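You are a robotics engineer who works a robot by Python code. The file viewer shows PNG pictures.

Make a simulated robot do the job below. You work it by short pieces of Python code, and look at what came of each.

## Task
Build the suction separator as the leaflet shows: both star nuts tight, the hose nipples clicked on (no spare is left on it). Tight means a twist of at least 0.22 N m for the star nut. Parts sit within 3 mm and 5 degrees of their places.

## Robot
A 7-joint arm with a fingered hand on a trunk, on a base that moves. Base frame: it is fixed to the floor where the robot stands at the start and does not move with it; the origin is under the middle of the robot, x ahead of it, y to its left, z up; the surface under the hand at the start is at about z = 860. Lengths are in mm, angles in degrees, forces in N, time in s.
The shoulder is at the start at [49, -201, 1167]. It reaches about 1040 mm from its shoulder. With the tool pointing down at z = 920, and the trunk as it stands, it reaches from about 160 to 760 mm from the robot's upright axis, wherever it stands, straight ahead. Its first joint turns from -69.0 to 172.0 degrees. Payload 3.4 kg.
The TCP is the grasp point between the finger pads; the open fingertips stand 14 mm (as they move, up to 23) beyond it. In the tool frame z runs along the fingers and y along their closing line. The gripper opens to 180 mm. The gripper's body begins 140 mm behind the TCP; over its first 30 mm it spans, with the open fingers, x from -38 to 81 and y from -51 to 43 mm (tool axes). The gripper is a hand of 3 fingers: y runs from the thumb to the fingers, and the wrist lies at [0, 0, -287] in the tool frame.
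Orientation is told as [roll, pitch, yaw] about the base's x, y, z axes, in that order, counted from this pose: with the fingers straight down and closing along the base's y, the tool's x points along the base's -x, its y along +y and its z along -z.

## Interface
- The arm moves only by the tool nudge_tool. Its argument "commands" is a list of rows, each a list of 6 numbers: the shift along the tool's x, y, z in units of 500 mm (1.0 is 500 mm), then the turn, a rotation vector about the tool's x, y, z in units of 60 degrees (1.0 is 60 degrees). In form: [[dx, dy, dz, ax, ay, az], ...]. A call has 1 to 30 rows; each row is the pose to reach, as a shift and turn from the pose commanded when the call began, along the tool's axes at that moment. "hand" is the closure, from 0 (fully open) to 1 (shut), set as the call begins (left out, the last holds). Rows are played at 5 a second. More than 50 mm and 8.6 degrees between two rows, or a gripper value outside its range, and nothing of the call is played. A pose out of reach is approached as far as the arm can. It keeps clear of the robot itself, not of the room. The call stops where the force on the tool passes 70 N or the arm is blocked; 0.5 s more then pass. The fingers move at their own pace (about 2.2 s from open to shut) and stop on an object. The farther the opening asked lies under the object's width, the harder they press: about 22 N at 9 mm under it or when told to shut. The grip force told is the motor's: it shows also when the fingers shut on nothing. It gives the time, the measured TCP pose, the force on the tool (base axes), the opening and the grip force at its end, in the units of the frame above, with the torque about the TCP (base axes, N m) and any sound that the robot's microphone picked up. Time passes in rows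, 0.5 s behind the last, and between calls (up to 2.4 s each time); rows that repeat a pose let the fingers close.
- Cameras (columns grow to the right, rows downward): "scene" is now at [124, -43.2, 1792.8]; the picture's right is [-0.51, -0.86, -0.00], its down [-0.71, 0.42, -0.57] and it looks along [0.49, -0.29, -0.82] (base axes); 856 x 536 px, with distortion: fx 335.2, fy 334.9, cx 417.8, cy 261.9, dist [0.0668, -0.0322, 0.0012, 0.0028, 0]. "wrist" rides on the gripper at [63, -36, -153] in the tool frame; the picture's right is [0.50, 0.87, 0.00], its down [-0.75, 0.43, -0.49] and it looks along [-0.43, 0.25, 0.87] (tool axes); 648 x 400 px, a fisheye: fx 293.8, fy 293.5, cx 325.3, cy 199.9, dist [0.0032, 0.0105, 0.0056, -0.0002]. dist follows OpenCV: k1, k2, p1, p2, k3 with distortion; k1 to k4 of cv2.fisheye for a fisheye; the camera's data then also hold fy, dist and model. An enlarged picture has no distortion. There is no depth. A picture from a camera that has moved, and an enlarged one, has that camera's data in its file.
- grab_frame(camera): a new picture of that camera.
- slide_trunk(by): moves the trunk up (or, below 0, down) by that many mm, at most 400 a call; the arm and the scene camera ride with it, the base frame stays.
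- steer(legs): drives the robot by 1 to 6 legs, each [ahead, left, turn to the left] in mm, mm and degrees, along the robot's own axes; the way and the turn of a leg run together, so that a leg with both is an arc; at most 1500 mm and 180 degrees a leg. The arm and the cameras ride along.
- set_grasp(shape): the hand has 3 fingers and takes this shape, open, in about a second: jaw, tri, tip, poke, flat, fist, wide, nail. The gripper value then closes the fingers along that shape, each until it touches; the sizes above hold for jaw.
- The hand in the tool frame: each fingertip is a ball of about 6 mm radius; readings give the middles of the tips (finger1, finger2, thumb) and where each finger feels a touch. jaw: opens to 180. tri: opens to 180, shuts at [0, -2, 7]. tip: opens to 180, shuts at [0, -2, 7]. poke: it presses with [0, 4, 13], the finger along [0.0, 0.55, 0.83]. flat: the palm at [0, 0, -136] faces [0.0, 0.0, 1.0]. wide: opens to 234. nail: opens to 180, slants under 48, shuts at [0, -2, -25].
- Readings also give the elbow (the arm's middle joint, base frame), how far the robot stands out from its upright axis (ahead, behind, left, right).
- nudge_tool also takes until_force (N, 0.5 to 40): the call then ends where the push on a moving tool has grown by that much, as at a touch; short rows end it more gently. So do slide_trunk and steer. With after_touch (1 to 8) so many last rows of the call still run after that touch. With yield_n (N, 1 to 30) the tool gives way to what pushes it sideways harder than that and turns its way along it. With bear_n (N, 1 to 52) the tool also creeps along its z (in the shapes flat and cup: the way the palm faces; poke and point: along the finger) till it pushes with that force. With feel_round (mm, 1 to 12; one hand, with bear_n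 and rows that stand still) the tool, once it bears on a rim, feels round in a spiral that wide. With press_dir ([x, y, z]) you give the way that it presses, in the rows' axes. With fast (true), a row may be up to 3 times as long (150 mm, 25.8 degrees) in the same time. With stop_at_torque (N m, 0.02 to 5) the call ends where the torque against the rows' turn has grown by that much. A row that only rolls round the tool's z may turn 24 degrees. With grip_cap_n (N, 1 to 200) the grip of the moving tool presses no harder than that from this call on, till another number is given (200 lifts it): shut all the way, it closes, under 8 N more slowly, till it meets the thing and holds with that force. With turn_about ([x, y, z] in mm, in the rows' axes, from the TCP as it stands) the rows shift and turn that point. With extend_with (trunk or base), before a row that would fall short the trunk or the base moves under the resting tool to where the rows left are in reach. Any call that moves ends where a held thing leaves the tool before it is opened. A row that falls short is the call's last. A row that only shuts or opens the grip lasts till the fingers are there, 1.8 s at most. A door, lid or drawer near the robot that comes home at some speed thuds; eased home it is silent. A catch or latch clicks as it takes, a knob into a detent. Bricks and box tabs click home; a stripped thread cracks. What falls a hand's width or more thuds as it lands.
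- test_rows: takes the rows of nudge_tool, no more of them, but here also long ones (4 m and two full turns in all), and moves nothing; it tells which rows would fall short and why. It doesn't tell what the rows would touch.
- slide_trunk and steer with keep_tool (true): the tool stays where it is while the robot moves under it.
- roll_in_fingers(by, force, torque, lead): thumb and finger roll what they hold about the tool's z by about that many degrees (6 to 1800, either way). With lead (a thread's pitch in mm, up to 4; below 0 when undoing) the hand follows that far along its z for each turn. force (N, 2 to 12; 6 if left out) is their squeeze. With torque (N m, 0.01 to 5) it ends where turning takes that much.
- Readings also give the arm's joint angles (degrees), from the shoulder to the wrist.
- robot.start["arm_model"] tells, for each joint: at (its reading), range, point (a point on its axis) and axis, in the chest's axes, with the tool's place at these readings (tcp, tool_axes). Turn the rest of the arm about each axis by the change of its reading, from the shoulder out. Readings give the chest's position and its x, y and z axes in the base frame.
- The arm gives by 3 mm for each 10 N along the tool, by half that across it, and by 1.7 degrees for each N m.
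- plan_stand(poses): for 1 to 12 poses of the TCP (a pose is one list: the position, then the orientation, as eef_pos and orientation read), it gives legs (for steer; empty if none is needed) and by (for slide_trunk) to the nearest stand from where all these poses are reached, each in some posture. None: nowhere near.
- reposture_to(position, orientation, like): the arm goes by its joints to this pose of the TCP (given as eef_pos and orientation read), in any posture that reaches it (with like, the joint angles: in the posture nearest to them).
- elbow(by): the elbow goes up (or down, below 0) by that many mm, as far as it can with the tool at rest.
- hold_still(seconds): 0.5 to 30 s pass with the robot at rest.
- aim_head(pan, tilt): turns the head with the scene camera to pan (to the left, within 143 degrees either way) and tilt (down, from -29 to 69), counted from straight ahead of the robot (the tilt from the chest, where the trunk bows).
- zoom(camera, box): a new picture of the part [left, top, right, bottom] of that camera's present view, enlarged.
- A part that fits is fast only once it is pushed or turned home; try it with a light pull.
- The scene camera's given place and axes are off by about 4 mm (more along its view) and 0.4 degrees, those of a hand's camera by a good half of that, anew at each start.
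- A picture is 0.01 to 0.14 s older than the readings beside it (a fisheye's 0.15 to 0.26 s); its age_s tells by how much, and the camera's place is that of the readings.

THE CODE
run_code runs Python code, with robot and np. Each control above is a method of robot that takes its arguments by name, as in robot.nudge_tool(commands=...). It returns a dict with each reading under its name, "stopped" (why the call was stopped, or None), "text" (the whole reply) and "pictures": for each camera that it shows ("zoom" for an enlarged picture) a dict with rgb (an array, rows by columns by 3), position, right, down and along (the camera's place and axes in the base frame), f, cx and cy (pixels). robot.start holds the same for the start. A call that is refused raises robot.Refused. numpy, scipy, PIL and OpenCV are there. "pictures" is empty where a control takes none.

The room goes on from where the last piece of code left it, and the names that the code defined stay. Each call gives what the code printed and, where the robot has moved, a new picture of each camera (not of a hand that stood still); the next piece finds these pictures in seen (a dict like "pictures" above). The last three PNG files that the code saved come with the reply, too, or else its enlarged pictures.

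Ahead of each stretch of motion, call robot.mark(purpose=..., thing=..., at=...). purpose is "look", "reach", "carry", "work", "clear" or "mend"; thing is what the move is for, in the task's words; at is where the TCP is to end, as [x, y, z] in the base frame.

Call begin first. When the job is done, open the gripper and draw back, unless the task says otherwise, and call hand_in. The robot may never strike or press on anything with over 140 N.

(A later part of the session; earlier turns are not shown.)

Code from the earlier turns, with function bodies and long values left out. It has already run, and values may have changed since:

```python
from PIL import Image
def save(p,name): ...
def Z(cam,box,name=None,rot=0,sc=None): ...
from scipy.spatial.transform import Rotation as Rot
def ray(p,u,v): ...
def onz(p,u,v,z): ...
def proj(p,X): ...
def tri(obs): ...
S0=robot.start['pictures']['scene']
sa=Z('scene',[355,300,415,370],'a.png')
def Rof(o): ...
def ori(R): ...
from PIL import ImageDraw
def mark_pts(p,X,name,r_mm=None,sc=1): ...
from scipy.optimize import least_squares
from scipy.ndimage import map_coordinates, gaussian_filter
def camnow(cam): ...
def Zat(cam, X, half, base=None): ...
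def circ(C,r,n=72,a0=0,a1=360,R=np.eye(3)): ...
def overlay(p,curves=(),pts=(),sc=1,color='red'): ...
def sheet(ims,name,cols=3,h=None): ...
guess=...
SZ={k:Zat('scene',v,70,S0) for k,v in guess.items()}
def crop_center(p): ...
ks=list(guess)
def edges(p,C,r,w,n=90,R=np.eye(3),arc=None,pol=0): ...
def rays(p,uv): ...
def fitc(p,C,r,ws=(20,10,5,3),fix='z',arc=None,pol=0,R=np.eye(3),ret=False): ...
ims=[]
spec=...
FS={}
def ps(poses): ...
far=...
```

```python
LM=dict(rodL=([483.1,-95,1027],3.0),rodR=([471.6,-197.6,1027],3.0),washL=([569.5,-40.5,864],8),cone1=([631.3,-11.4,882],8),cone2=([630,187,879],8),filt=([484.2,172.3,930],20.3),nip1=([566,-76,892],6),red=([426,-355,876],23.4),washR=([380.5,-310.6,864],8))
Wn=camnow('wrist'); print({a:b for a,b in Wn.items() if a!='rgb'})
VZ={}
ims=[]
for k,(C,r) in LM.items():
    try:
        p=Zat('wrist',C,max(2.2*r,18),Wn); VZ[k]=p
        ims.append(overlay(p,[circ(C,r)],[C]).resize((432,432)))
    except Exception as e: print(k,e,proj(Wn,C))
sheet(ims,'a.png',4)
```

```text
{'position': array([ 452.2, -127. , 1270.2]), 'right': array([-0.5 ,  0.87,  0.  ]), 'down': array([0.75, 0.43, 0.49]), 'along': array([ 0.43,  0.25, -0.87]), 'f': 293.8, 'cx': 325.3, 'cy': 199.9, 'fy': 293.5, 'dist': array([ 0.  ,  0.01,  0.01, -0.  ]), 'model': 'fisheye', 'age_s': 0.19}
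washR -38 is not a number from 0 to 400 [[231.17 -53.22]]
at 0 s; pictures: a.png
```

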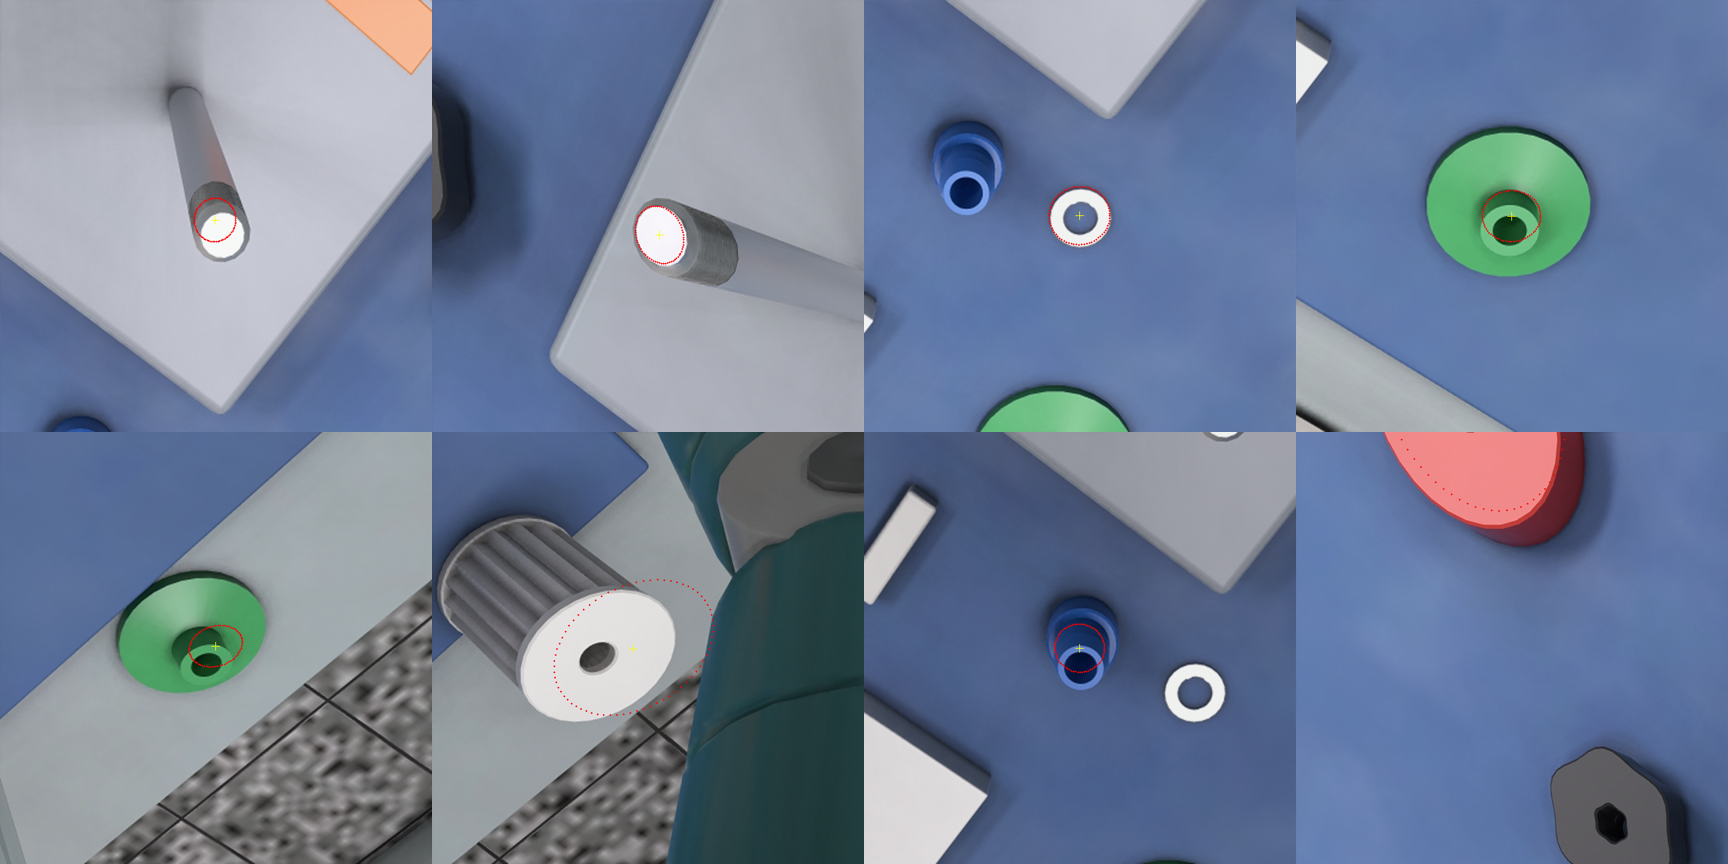

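```python
OBS=[]  # (name,cam,position,Rcam(3x3 cols right,down,along),dir in cam, viewid)
def Rc(p):
    M=np.stack([p['right'],p['down'],p['along']],1); U,_,V=np.linalg.svd(M); return U@V
def addobs(name,cam,p,C,view):
    raw=p.get('raw',p)
    d=Rc(p).T@(np.array(C)-p['position']); d/=np.linalg.norm(d)
    OBS[:]=[o for o in OBS if not (o[0]==name and o[1]==cam and o[5]==view)]
    OBS.append((name,cam,np.array(raw['position']),Rc(raw),d,view))
ims=[]
init=dict(rodL=(223,235),rodR=(229,237),washL=(216,218),cone1=(214,229),cone2=(206,232),filt=(166,223),nip1=(217,235))
for k,uv in init.items():
    p=VZ[k];C,r=LM[k]; C=onz(p,uv[0]*1.5,uv[1]*1.5,C[2] if k!='filt' else 920)
    C,r,q=fitc(p,C,r,ws=(8,5,3),pol=-1); print(k,C,round(r,2),q); addobs(k,'wrist',p,C,0)
    ims.append(overlay(p,[circ(C,r)],[C]).resize((432,432)))
sheet(ims,'a.png',4)
ims=[]
for k,uv,p in [('rodL',(251,208.5),sa),('rodR',(549.5,92.5),sa),('cone1',(264+160,254),SZ['cone1']),('cone2',(259+160,266),SZ['cone2']),('filt',(247+160,233),SZ['filt']),('nip1',(259+160,249),SZ['nip1']),('red',(272+160,259),SZ['red']),('washR',(270+160,273),SZ['washR'])]:
    C,r=LM[k]; C=onz(p,*uv,C[2] if k!='filt' else 920)
    C,r,q=fitc(p,C,r,ws=(4,3,2),pol=-1); print(k,C,round(r,2),q); addobs(k,'scene',p,C,0)
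    u,v=proj(p,C)[0]; ims.append(overlay(p,[circ(C,r)],[C],sc=2).crop((2*u-200,2*v-200,2*u+200,2*v+200)))
sheet(ims,'b.png',4)
```

```text
rodL [ 484.32  -93.04 1027.  ] 3.13 1.0
rodR [ 471.58 -197.4  1027.  ] 3.12 1.0
washL [569.87 -40.14 864.  ] 7.93 1.0
cone1 [635.34  -9.69 882.  ] 8.05 1.0
cone2 [636.98 189.09 879.  ] 7.92 1.0
filt [491.83 174.3  920.  ] 20.44 1.0
nip1 [570.11 -73.54 892.  ] 5.58 1.0
rodL [ 483.79  -95.94 1027.  ] 3.02 1.0
rodR [ 471.09 -197.21 1027.  ] 3.03 1.0
cone1 [631.34 -11.38 882.  ] 8.04 1.0
cone2 [633.52 190.16 879.  ] 7.97 1.0
filt [488.33 174.83 920.  ] 20.52 1.0
nip1 [566.44 -75.29 892.  ] 5.53 1.0
red [ 426.06 -355.17  876.  ] 22.85 1.0
washR [ 380.51 -310.57  864.  ] 7.92 1.0
at 0 s; pictures: a.png, b.png
```

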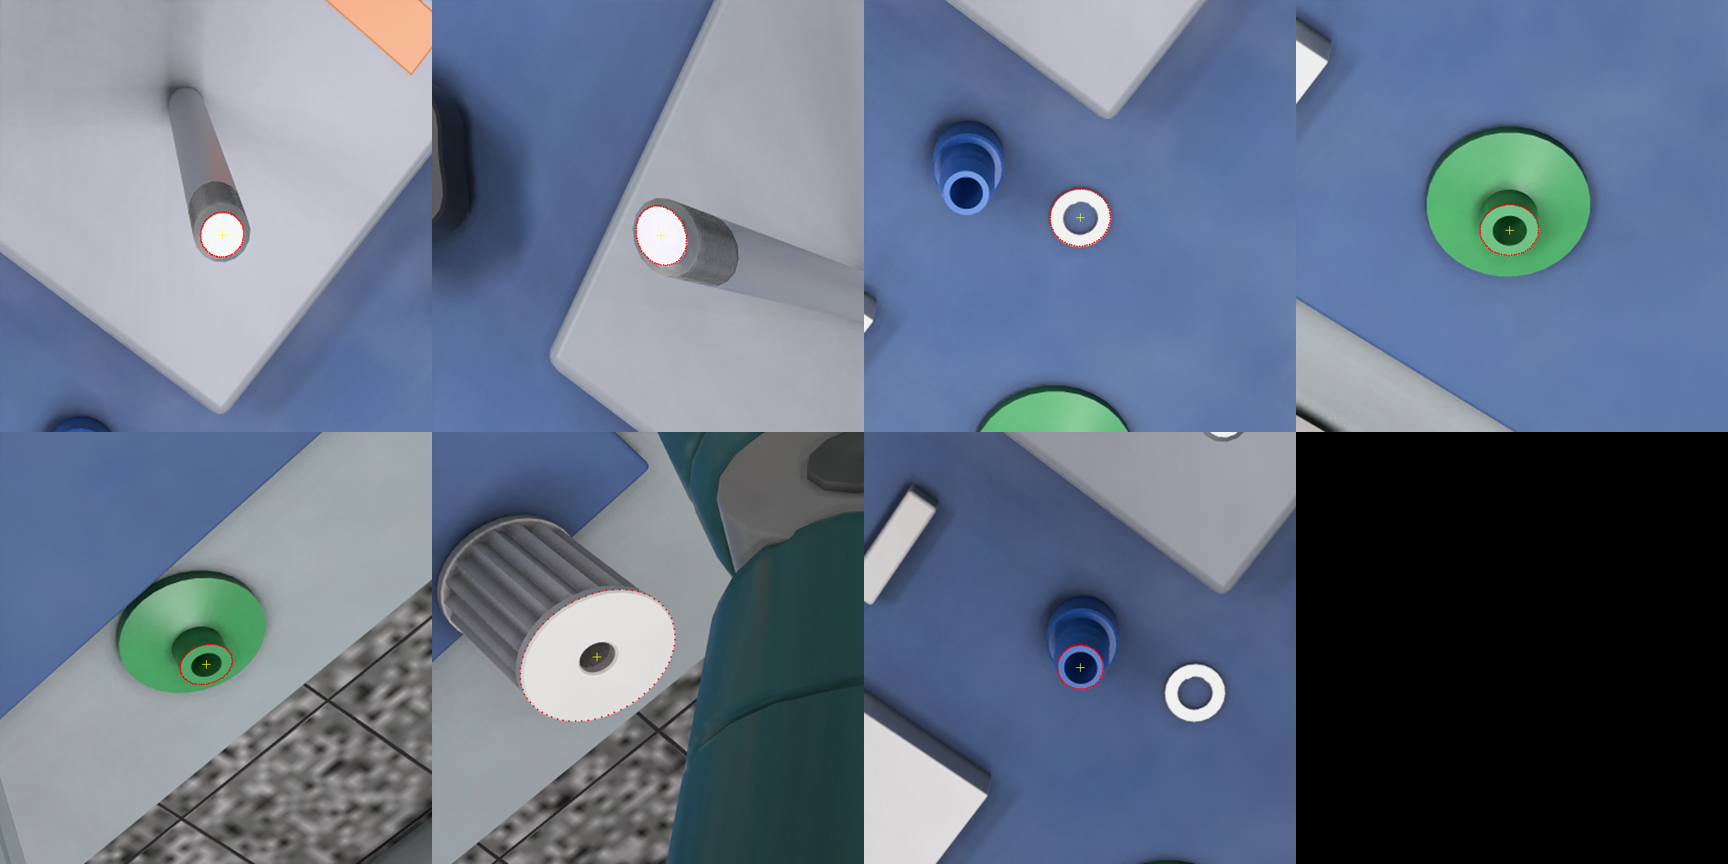

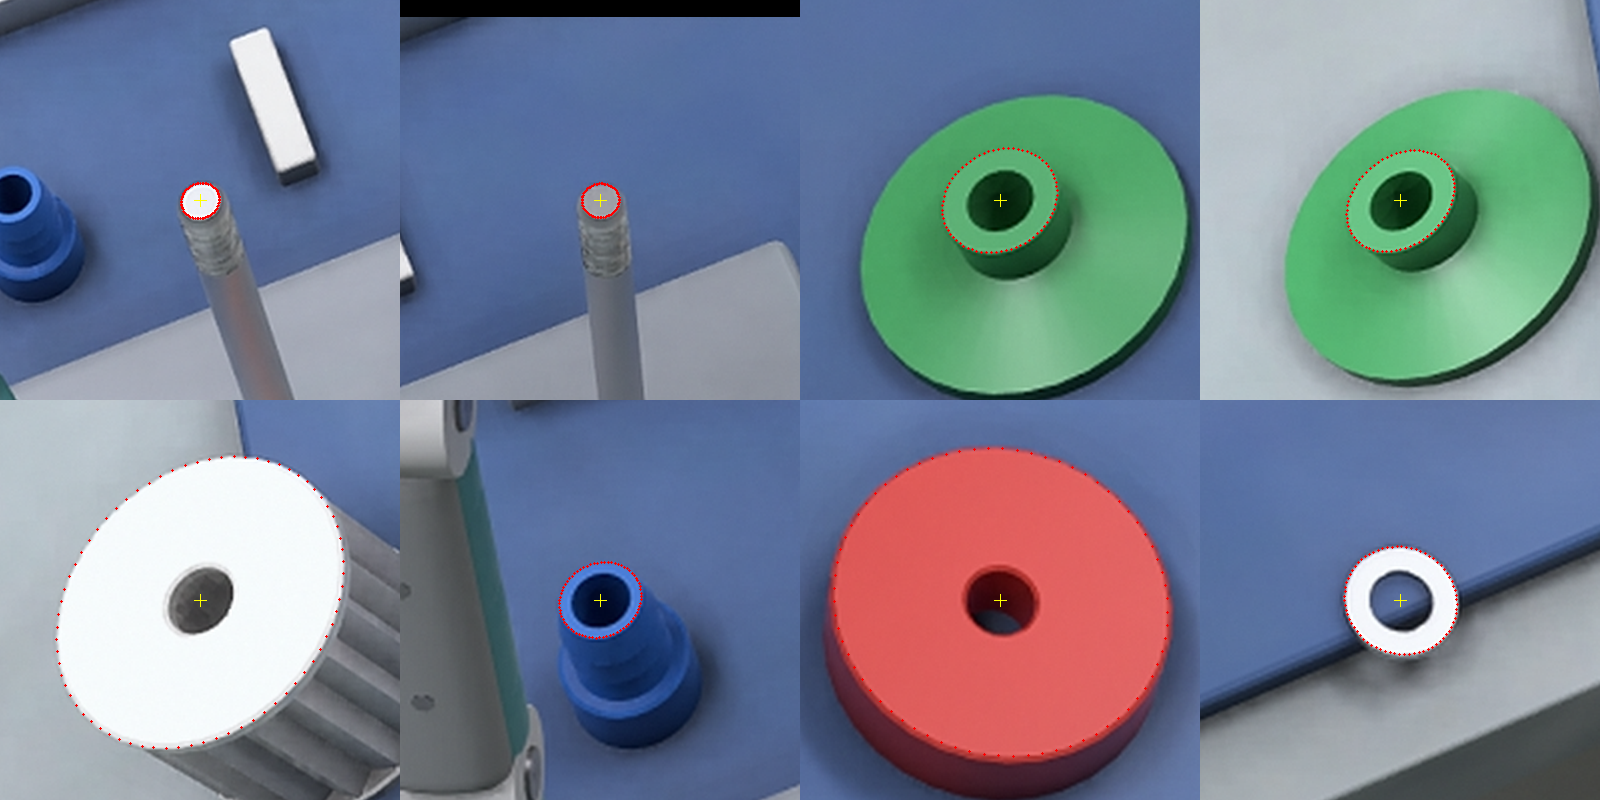

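```python
from scipy.spatial.transform import Slerp
ST=dict(robot.start)
def upd(r,show=True):
    global ST
    ST=dict(r)
    if show: print('\n'.join(l for l in r['text'].split('\n') if not l.startswith(('trunk travel','stands out','chest axes','head pan','elbow','shape'))))
    return r
def pose(): return np.array(ST['eef_pos'],float),Rof(ST['orientation'])
def yawR(y,roll=0,pitch=0): return Rof([roll,pitch,y])
def rows_for(Ps,Rs,P0=None,Rb=None):
    if P0 is None: P0,Rb=pose()
    return [list(map(float,np.r_[Rb.T@(P-P0)/500,np.degrees(Rot.from_matrix(Rb.T@R).as_rotvec())/60])) for P,R in zip(Ps,Rs)]
def path(pts,rad=40):
    pts=[np.array(p,float) for p in pts]; out=[pts[0]]
    for a,b,c in zip(pts[:-2],pts[1:-1],pts[2:]):
        la,lc=np.linalg.norm(a-b),np.linalg.norm(c-b)
        if la<1e-6 or lc<1e-6: continue
        d1=min(rad,la*(1 if a is pts[0] else .5)); d2=min(rad,lc*(1 if c is pts[-1] else .5))
        p0=b+(a-b)/la*d1;p2=b+(c-b)/lc*d2
        for t in np.linspace(0,1,15): out.append((1-t)**2*p0+2*t*(1-t)*b+t*t*p2)
    out.append(pts[-1]); out=np.array(out)
    s=np.r_[0,np.cumsum(np.linalg.norm(np.diff(out,axis=0),axis=1))]
    return out,s
def plan(pts,R1=None,step=42,rad=40,nmin=2,rspan=(0,1),astep=7.5):
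    P0,Rb=pose()
    if R1 is None: R1=Rb
    out,s=path([P0]+list(pts),rad); L=s[-1]
    rv=Rot.from_matrix(Rb.T@R1).as_rotvec(); A=np.degrees(np.linalg.norm(rv))
    for n in range(nmin,60):
        k=np.arange(n)+.5; ramp=min(2.5,n/2)
        v=np.minimum(1,np.minimum(k,n-k)/ramp); u=np.cumsum(v)/v.sum()
        w=np.clip((u-rspan[0])/(rspan[1]-rspan[0]),0,1)
        if np.diff(np.r_[0,u]).max()*L<=step and np.diff(np.r_[0,w]).max()*A<=astep: break
    Ps=np.stack([np.interp(u*L,s,out[:,i]) for i in range(3)],1) if L>1e-6 else np.tile(P0,(n,1))
    Rs=[Rb@Rot.from_rotvec(rv*x).as_matrix() for x in w]
    return Ps,Rs
def go(pts,R1=None,step=42,rad=40,nmin=2,rspan=(0,1),hold=0,test=False,show=True,astep=7.5,**kw):
    if np.ndim(pts)==1: pts=[pts]
    Ps,Rs=plan(pts,R1,step,rad,nmin,rspan,astep)
    rows=rows_for(Ps,Rs); rows+= [rows[-1]]*hold
    if test: print(len(rows),robot.test_rows(commands=rows)['text']); return
    return upd(robot.nudge_tool(commands=rows,**kw),show)
tgt=[424.6,-452.7,945]
go([[450,-340,1105],[424.6,-452.7,1030],tgt],yawR(0),rad=80,test=True)
robot.mark(purpose='reach',thing='gasket',at=tgt)
r=go([[450,-340,1105],[424.6,-452.7,1030],tgt],yawR(0),rad=80,hand=0.55)
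```

```text
14 every row is in reach
fingertips at the last pose, as now bent (base frame): [[341.0, -403.0, 938.0], [507.0, -403.0, 939.0], [424.0, -547.0, 938.0]]
t: 4.1
eef_pos: [425.6, -452.1, 945.4]
orientation: [0.0, 0.0, -0.1]
contact_force: [0.0, -0.1, 0.3]
torque: [-0.02, 0.01, 0.01]
finger_gap: 81.3
grip_force: 0.1
fingertips: [[40.6, 23.9, 7.5], [-39.6, 23.8, 6.4], [0.2, -47.6, 7.1]]
joint angles: [106.3, 89.1, -88.8, 126.9, 96.9, -99.5, -51.6]
joints allow a turn about the tool's z of: [220.0, -120.0]
robot x, y, heading: [-1.1, 1.8, 0.0]
chest position: [32.4, -7.5, 1168.1]
at 4 s; pictures: scene, wrist
```

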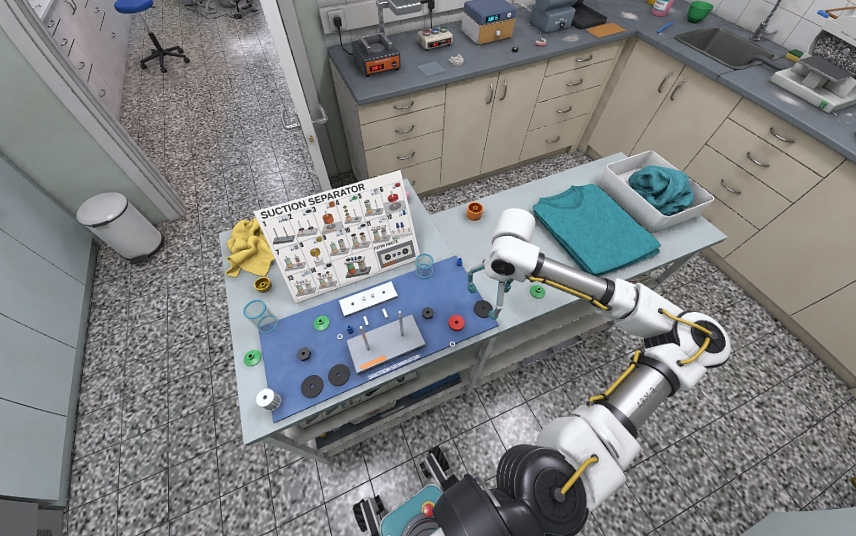

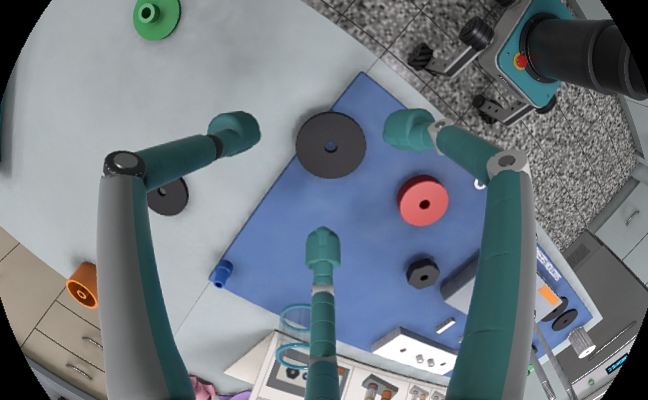

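```python
p=Z('scene',[300,185,390,265],'a.png',0,1.6)
p=Z('scene',[340,225,420,285],'b.png',0,1.6)
p=Z('scene',[450,225,540,325],'c.png',0,1.5)
```

```text
at 4 s; pictures: a.png, b.png, c.png
```

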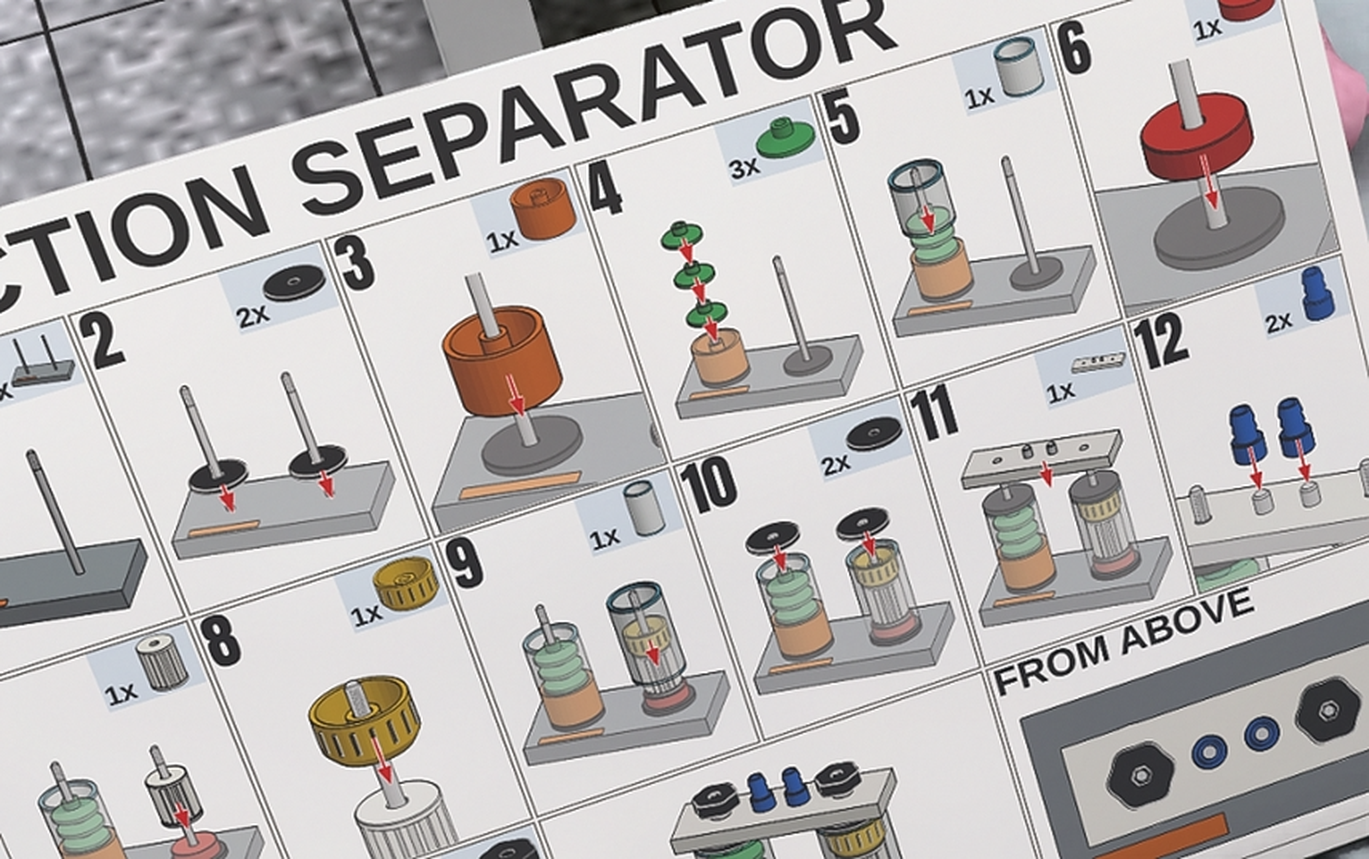

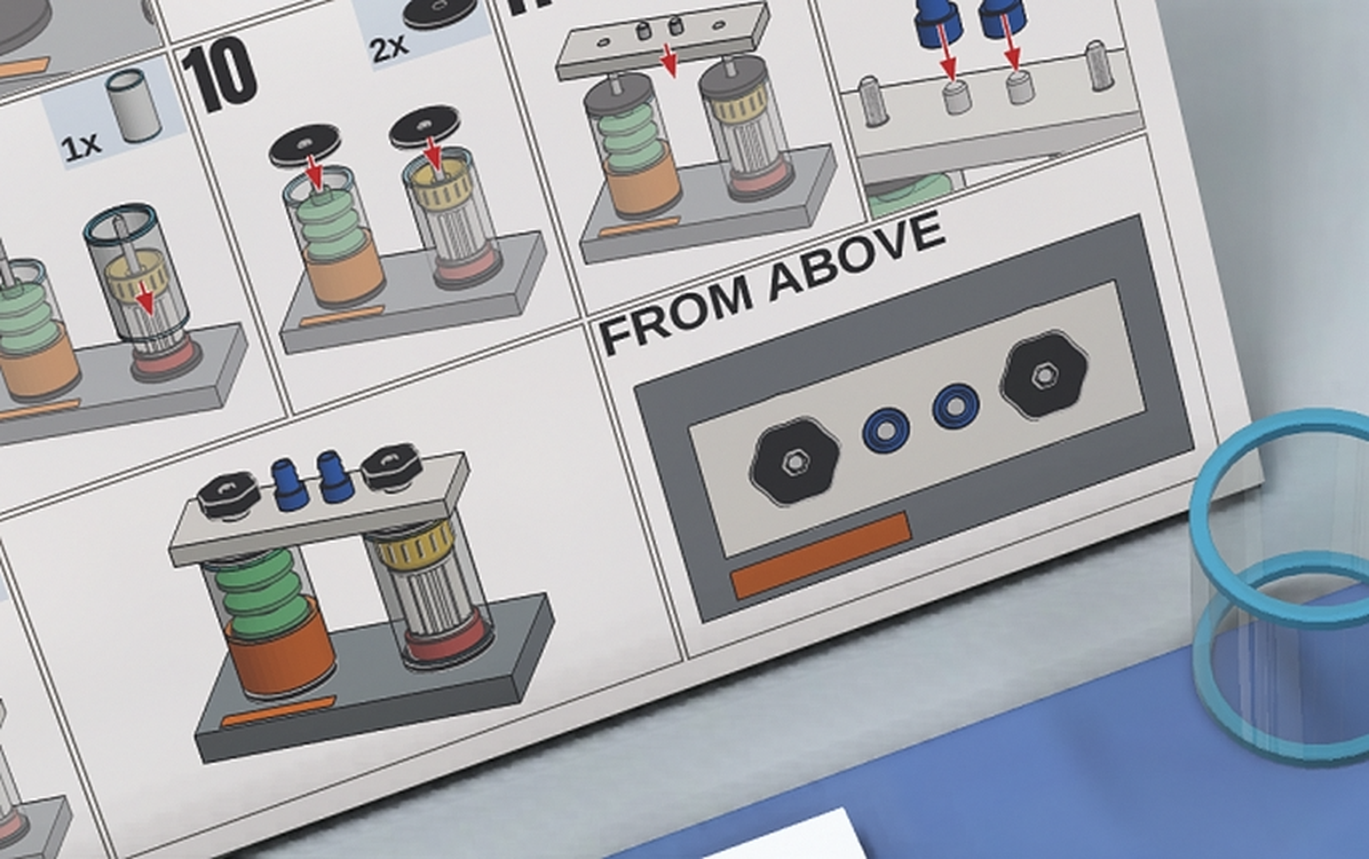

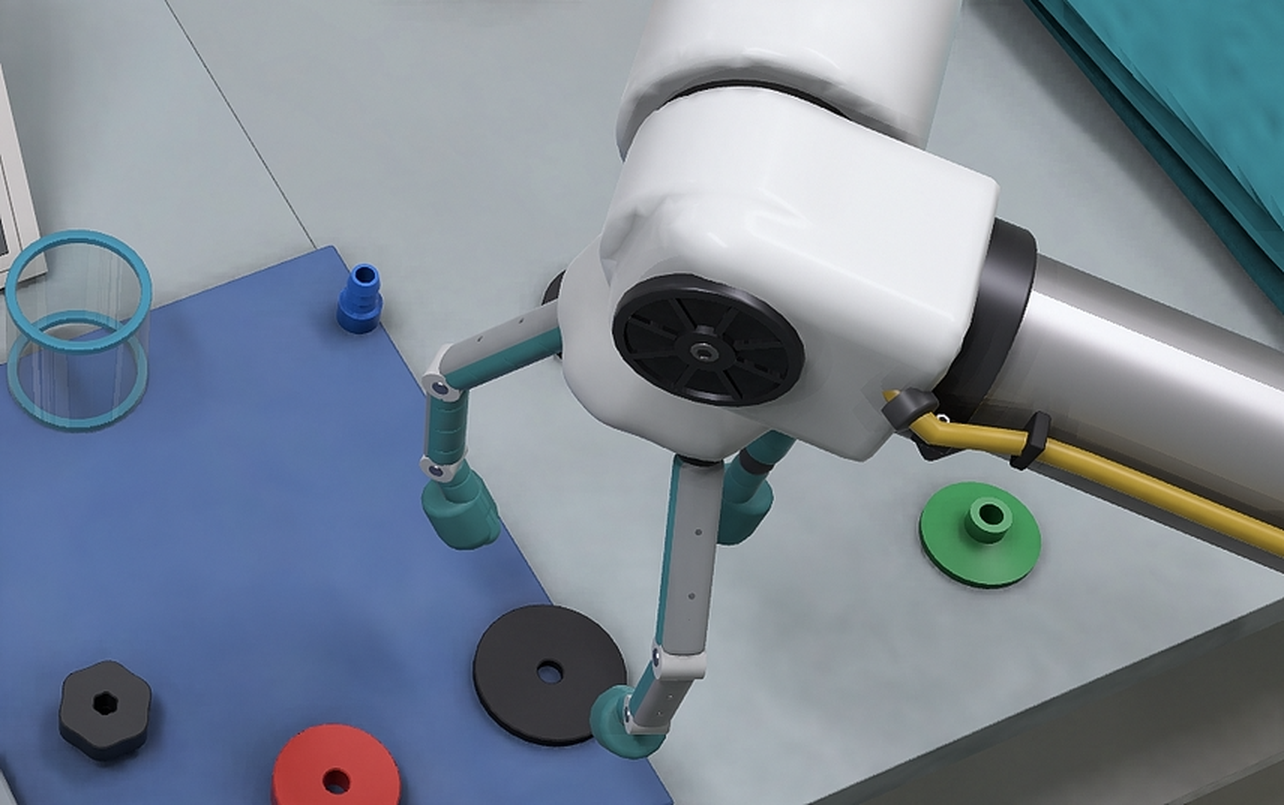

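```python
pz=p
P,R=pose()
def onplane(p,u,v,P0,n):
    d=ray(p,u,v);o=p['position'];return o+d*((P0-o)@n)/(d@n)
er=np.array([np.cos(np.radians(30)),np.sin(np.radians(30)),0]); n=np.array([-er[1],er[0],0])
for nm,uv,off in [('k1',(437,385),8),('k2',(437,467),7),('base',(558,320),0),('capbottom',(468,548),0),('capinner',(500,525),0),('capouter',(423,503),0),('capinnertop',(478,478),0)]:
    X=onplane(pz,uv[0]/1.5,uv[1]/1.5,P+off*n,n)-P; print(nm,'r %.1f z %.1f'%(X@er,X[2]))
LM.update(nip2=([603,-484,892],5.55),cone3=([381,-637,879],8),filt=([490,174.5,920],20.5),cone1=([633,-10.5,882],8),nip1=([568,-74.5,892],5.55),red=([426,-355,876],22.9))
def look(names,cam='wrist',name='a.png',half=None):
    global VZ
    b=camnow(cam); VZ={}; ims=[]
    for k in names:
        C,r=LM[k]
        uv=proj(b,C)[0]
        if not (0<uv[0]<b['rgb'].shape[1] and 0<uv[1]<b['rgb'].shape[0]): print(k,'out',uv); continue
        p=Zat(cam,C,half or max(2.2*r,18),b); VZ[k]=p
        im=overlay(p,[circ(C,r)],[C]); 
        if cam=='scene': im=im.crop((160,0,697,537))
        im=im.resize((432,432)); ImageDraw.Draw(im).text((5,5),k,fill='yellow'); ims.append(im)
    sheet(ims,name,4)
look(['red','nip2','cone3','rodR','rodL','filt','washR'])
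WZ=VZ
look(['red','nip2','cone3','rodR','rodL','filt','washR','washL'],'scene','b.png')
SZ1=VZ
```

```text
k1 r 63.3 z 84.8
k2 r 57.2 z 35.3
base r 31.7 z 136.0
capbottom r 40.8 z -18.8
capinner r 31.9 z 5.7
capouter r 60.9 z -3.1
capinnertop r 43.8 z 28.6
cone3 out [145.69  -3.15]
at 4 s; pictures: a.png, b.png
```

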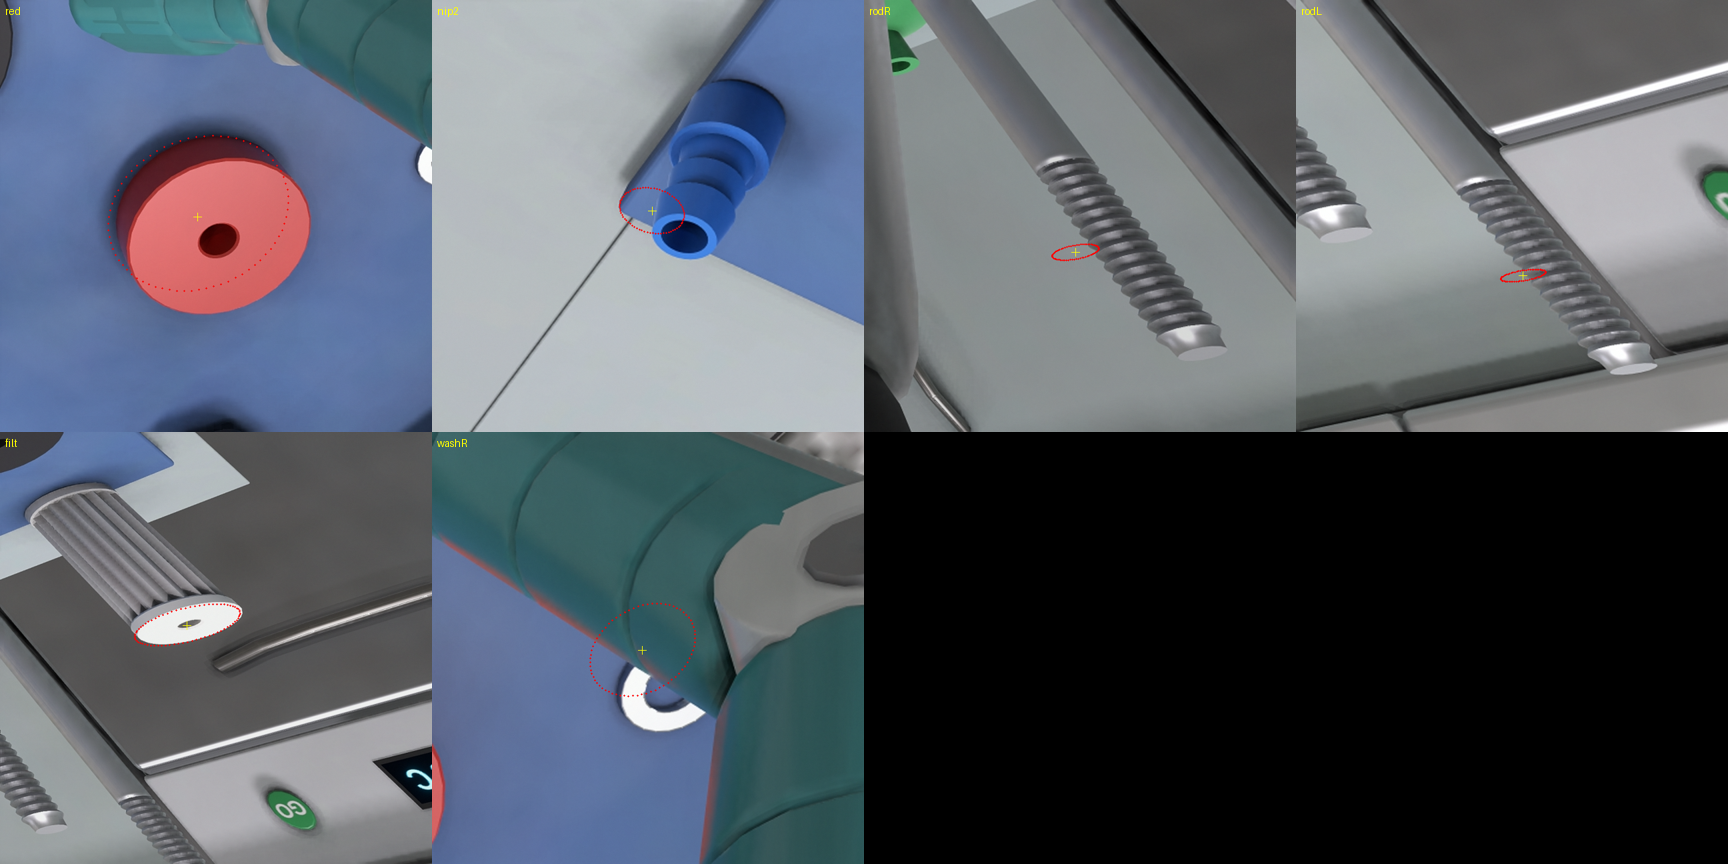

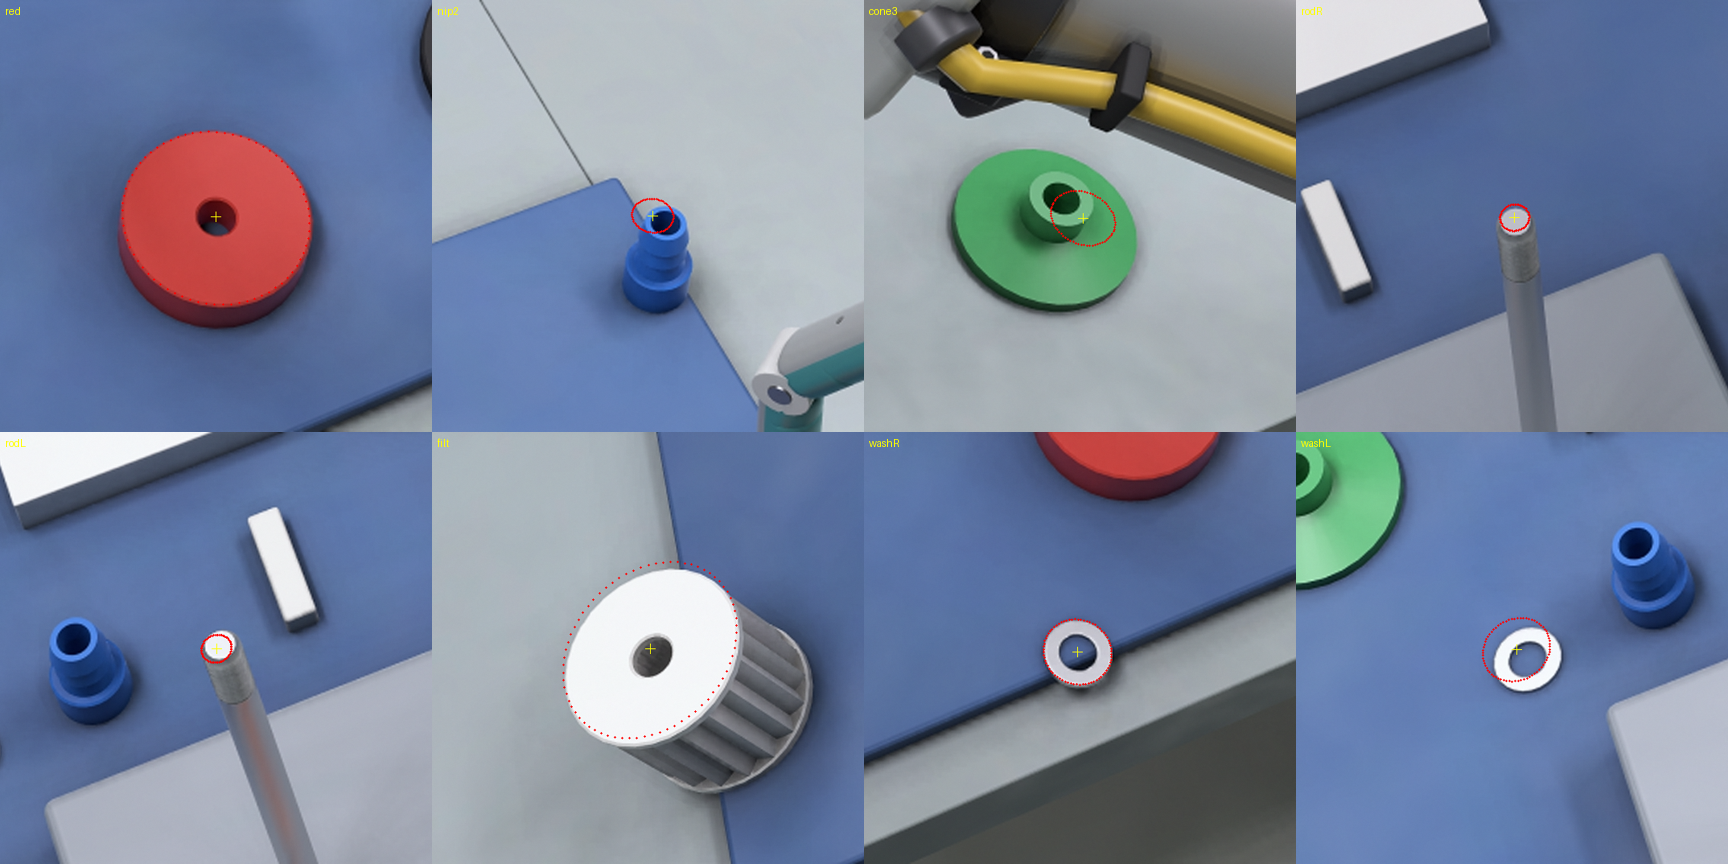

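```python
def rec(zs,cam,view,init,ws=(6,4,3),fit=True):
    for k,uv in init.items():
        p=zs[k];C,r=LM[k]
        if uv is not None:
            if cam=='wrist': u,v=uv[0]*1.5,uv[1]*1.5
            else: u,v=uv[0]*537/432+160,uv[1]*537/432
            d=ray(p,u,v); C=p['position']+d*np.linalg.norm(np.array(C)-p['position'])
        q=0
        if fit: C,r,q=fitc(p,C,r,ws=ws,pol=-1)
        print(k,np.array(C),round(r,2),round(q,2)); addobs(k,cam,p,C,view)
rec(WZ,'wrist',1,dict(red=(219,240),nip2=(253,237),filt=(189,192)))
rec(WZ,'wrist',1,dict(rodR=(338.5,353),rodL=(337.5,368.3)),fit=False)
rec(SZ1,'scene',1,dict(red=None,nip2=(232,221),cone3=(197,198),rodR=(219,220),rodL=(221,213),filt=(221,224),washR=None,washL=(231,227)),ws=(4,3,2))
CAL=dict(wrist=np.zeros(6),scene=np.zeros(6))
def bundle(verbose=True,vs=(0.3,0.05),extra=None):
    names=sorted({o[0] for o in OBS}); views=sorted({(o[1],o[5]) for o in OBS})
    X0=np.array([LM[k][0] for k in names],float)
    def un(x): return dict(wrist=x[:6],scene=x[6:12]),x[12:12+3*len(names)].reshape(-1,3),x[12+3*len(names):].reshape(-1,6)
    def res(x):
        cal,X,V=un(x); out=[]
        for k,cam,pos,Rm,d,view in OBS:
            c=cal[cam]+V[views.index((cam,view))]; o=pos+Rm@c[:3]; Rr=Rm@Rot.from_rotvec(np.radians(c[3:])).as_matrix()
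            e=Rr.T@(X[names.index(k)]-o); e/=np.linalg.norm(e)
            out+=list((e-d)/0.0004)
        out+=list(cal['wrist']/[2,2,2,.3,.3,.3])+list(cal['scene']/[4,4,6,.4,.4,.4])+list((V/([vs[0]]*3+[vs[1]]*3)).ravel())
        out+=list(((X-X0)/50).ravel())
        if extra: out+=list(extra(dict(zip(names,X))))
        return np.array(out)
    s=least_squares(res,np.r_[np.zeros(12),X0.ravel(),np.zeros(6*len(views))])
    cal,X,V=un(s.x); cov=np.sqrt(np.diag(np.linalg.inv(s.jac.T@s.jac)))
    if verbose:
        print('cost',round(s.cost,1),'wrist',cal['wrist'],'+-',cov[:6],'\nscene',cal['scene'])
        for i,k in enumerate(names): print(k,X[i],cov[12+3*i:15+3*i],[round(float(np.linalg.norm(s.fun[3*j:3*j+3])),1) for j,o in enumerate(OBS) if o[0]==k])
        for v,x in zip(views,V): print(v,x)
    return cal,dict(zip(names,X))
cal,XX=bundle()
```

```text
red [ 427.54 -348.62  880.41] 22.67 1.0
nip2 [ 604.11 -477.11  893.72] 5.57 0.83
filt [488.54 174.17 919.8 ] 20.79 0.99
rodR [ 466.88 -193.45 1037.95] 3.0 0
rodL [ 479.8   -92.32 1037.2 ] 3.0 0
red [ 425.78 -354.91  876.  ] 23.19 0.84
nip2 [ 600.08 -486.25  891.53] 6.02 0.78
cone3 [ 387.99 -635.57  880.13] 8.01 1.0
rodR [ 470.94 -197.31 1026.81] 3.02 1.0
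rodL [ 483.55  -95.96 1027.18] 3.04 1.0
filt [488.39 174.78 919.34] 20.55 1.0
washR [ 380.43 -310.61  864.  ] 7.91 1.0
washL [566.72 -41.83 862.66] 7.92 1.0
cost 3.7 wrist [ 0.49 -0.49 -0.61 -0.09  0.02  0.52] +- [1.84 1.82 1.87 0.17 0.19 0.08] 
scene [-1.35 -1.73  7.08 -0.09 -0.13  0.31]
cone1 [632.86 -10.28 886.78] [2.94 2.21 3.63] [0.0, 0.1]
cone2 [638.57 190.65 879.57] [3.03 2.5  3.13] [0.0, 0.0]
cone3 [ 391.19 -630.06  877.52] [12.06 26.2  40.96] [0.0]
filt [492.71 174.86 922.97] [2.69 2.19 2.5 ] [0.1, 0.2, 0.2, 0.1]
nip1 [567.11 -73.32 898.81] [2.63 2.1  3.44] [0.0, 0.0]
nip2 [ 598.15 -478.22  898.06] [2.34 2.04 2.31] [0.1, 0.3]
red [ 427.28 -348.72  882.31] [2.21 2.01 2.01] [0.3, 0.0, 0.3]
rodL [ 481.74  -93.64 1039.42] [2.13 1.92 2.09] [0.1, 0.0, 0.0, 0.1]
rodR [ 468.8  -192.61 1039.33] [2.05 1.96 2.  ] [0.2, 0.3, 0.2, 0.2]
washL [567.38 -40.13 870.52] [2.71 2.13 3.47] [0.1, 0.2]
washR [ 383.88 -305.97  865.99] [12.22 12.31 43.33] [0.1, 0.1]
('scene', 0) [ 0.01  0.01  0.02 -0.    0.    0.  ]
('scene', 1) [-0.02 -0.02 -0.    0.   -0.    0.  ]
('wrist', 0) [ 0.11 -0.05  0.01 -0.    0.    0.02]
('wrist', 1) [-0.1   0.04 -0.02 -0.   -0.   -0.01]
at 4 s; pictures: none, as the robot has not moved
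```

```python
CAL=cal
for k in XX:
    if k not in('cone3','washR'): LM[k]=(XX[k],LM[k][1])
def corr(p,cam):
    raw={k:p[k] for k in ('position','right','down','along')}
    q=dict(p); c=CAL[cam]; Rm=Rc(p); q['position']=p['position']+Rm@c[:3]; Rr=Rm@Rot.from_rotvec(np.radians(c[3:])).as_matrix()
    q['right'],q['down'],q['along']=Rr.T; q['raw']=raw; return q
def camnow(cam): return corr(robot.grab_frame(camera=cam)['pictures'][cam],cam)
def Z(cam,box,name=None,rot=0,sc=None):
    r=robot.zoom(camera=cam,box=[int(b) for b in box]); p=corr(r['pictures']['zoom'],cam)
    if name:
        im=Image.fromarray(p['rgb'])
        if rot: im=im.rotate(rot,resample=Image.BICUBIC,expand=True)
        if sc: im=im.resize((int(im.width*sc),int(im.height*sc)),Image.LANCZOS)
        im.save(name)
    return p
pw=Zat('wrist',[426,-447,872],40); psn=Zat('scene',[426,-447,872],40)
Image.fromarray(pw['rgb']).resize((1100,1100),Image.LANCZOS).save('a.png'); save(psn,'b.png')
```

```text
at 4 s; pictures: a.png, b.png
```

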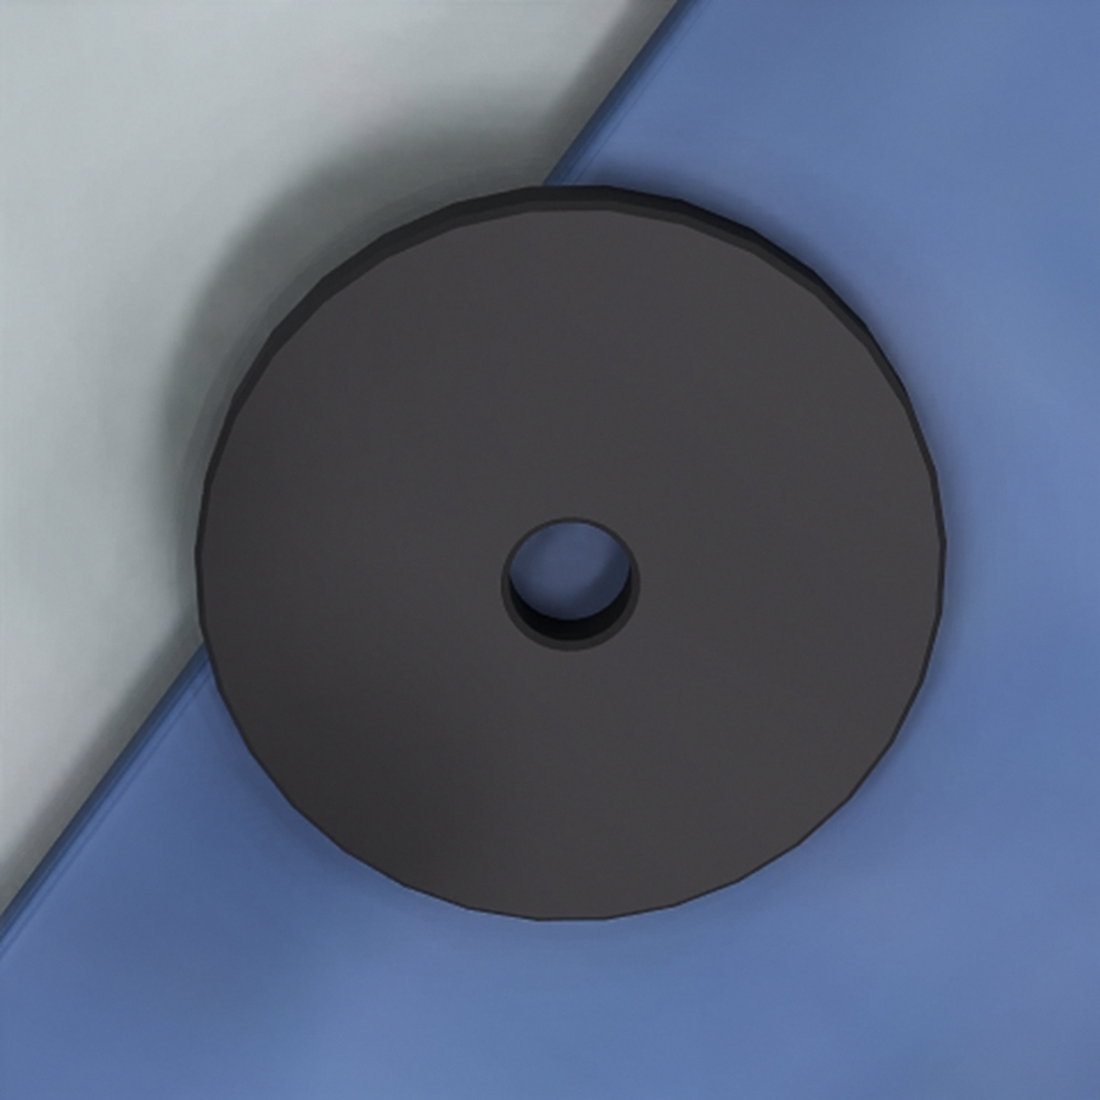

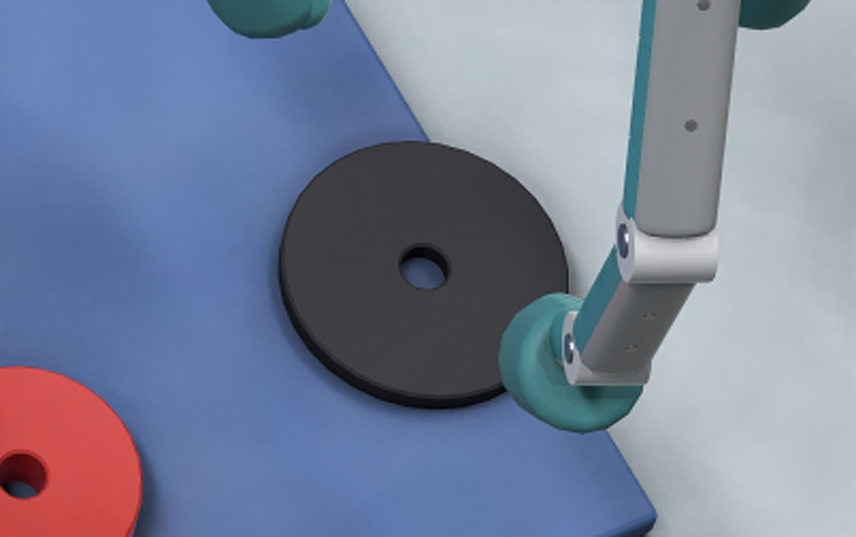

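```python
s=648/1100
X,res=tri([(pw,571*s,584*s),(psn,425,266)]);print(X,res)
C,r,q=fitc(pw,onz(pw,571*s,584*s,X[2]),29,ws=(8,4,3),pol=1);print(C,r,q)
C2,r2,q=fitc(pw,onz(pw,571*s,584*s,X[2]),5.3,ws=(3,2),pol=1);print(C2,r2,q)
overlay(pw,[circ(C,r),circ(C2,r2)],[C],sc=1.5).save('a.png')
P,R=pose(); print(P)
b=camnow('wrist'); print(R.T@(b['position']-P), R.T@(b['raw']['position']-P))
tips=np.array(ST['fingertips'])@R.T+P
p=Z('wrist',[190,60,460,290]); mark_pts(p,tips,'b.png',6,1.6)
```

```text
[ 425.54 -445.36  874.48] [0.13 0.13]
[ 425.27 -445.57  874.48] 28.36198856455425 0.8823529411764706
[ 425.47 -445.45  874.48] 5.284463935485246 1.0
[ 425.6 -452.1  945.4]
[  65.52  -36.85 -151.79] [  64.64  -36.91 -151.5 ]
at 4 s; pictures: a.png, b.png
```

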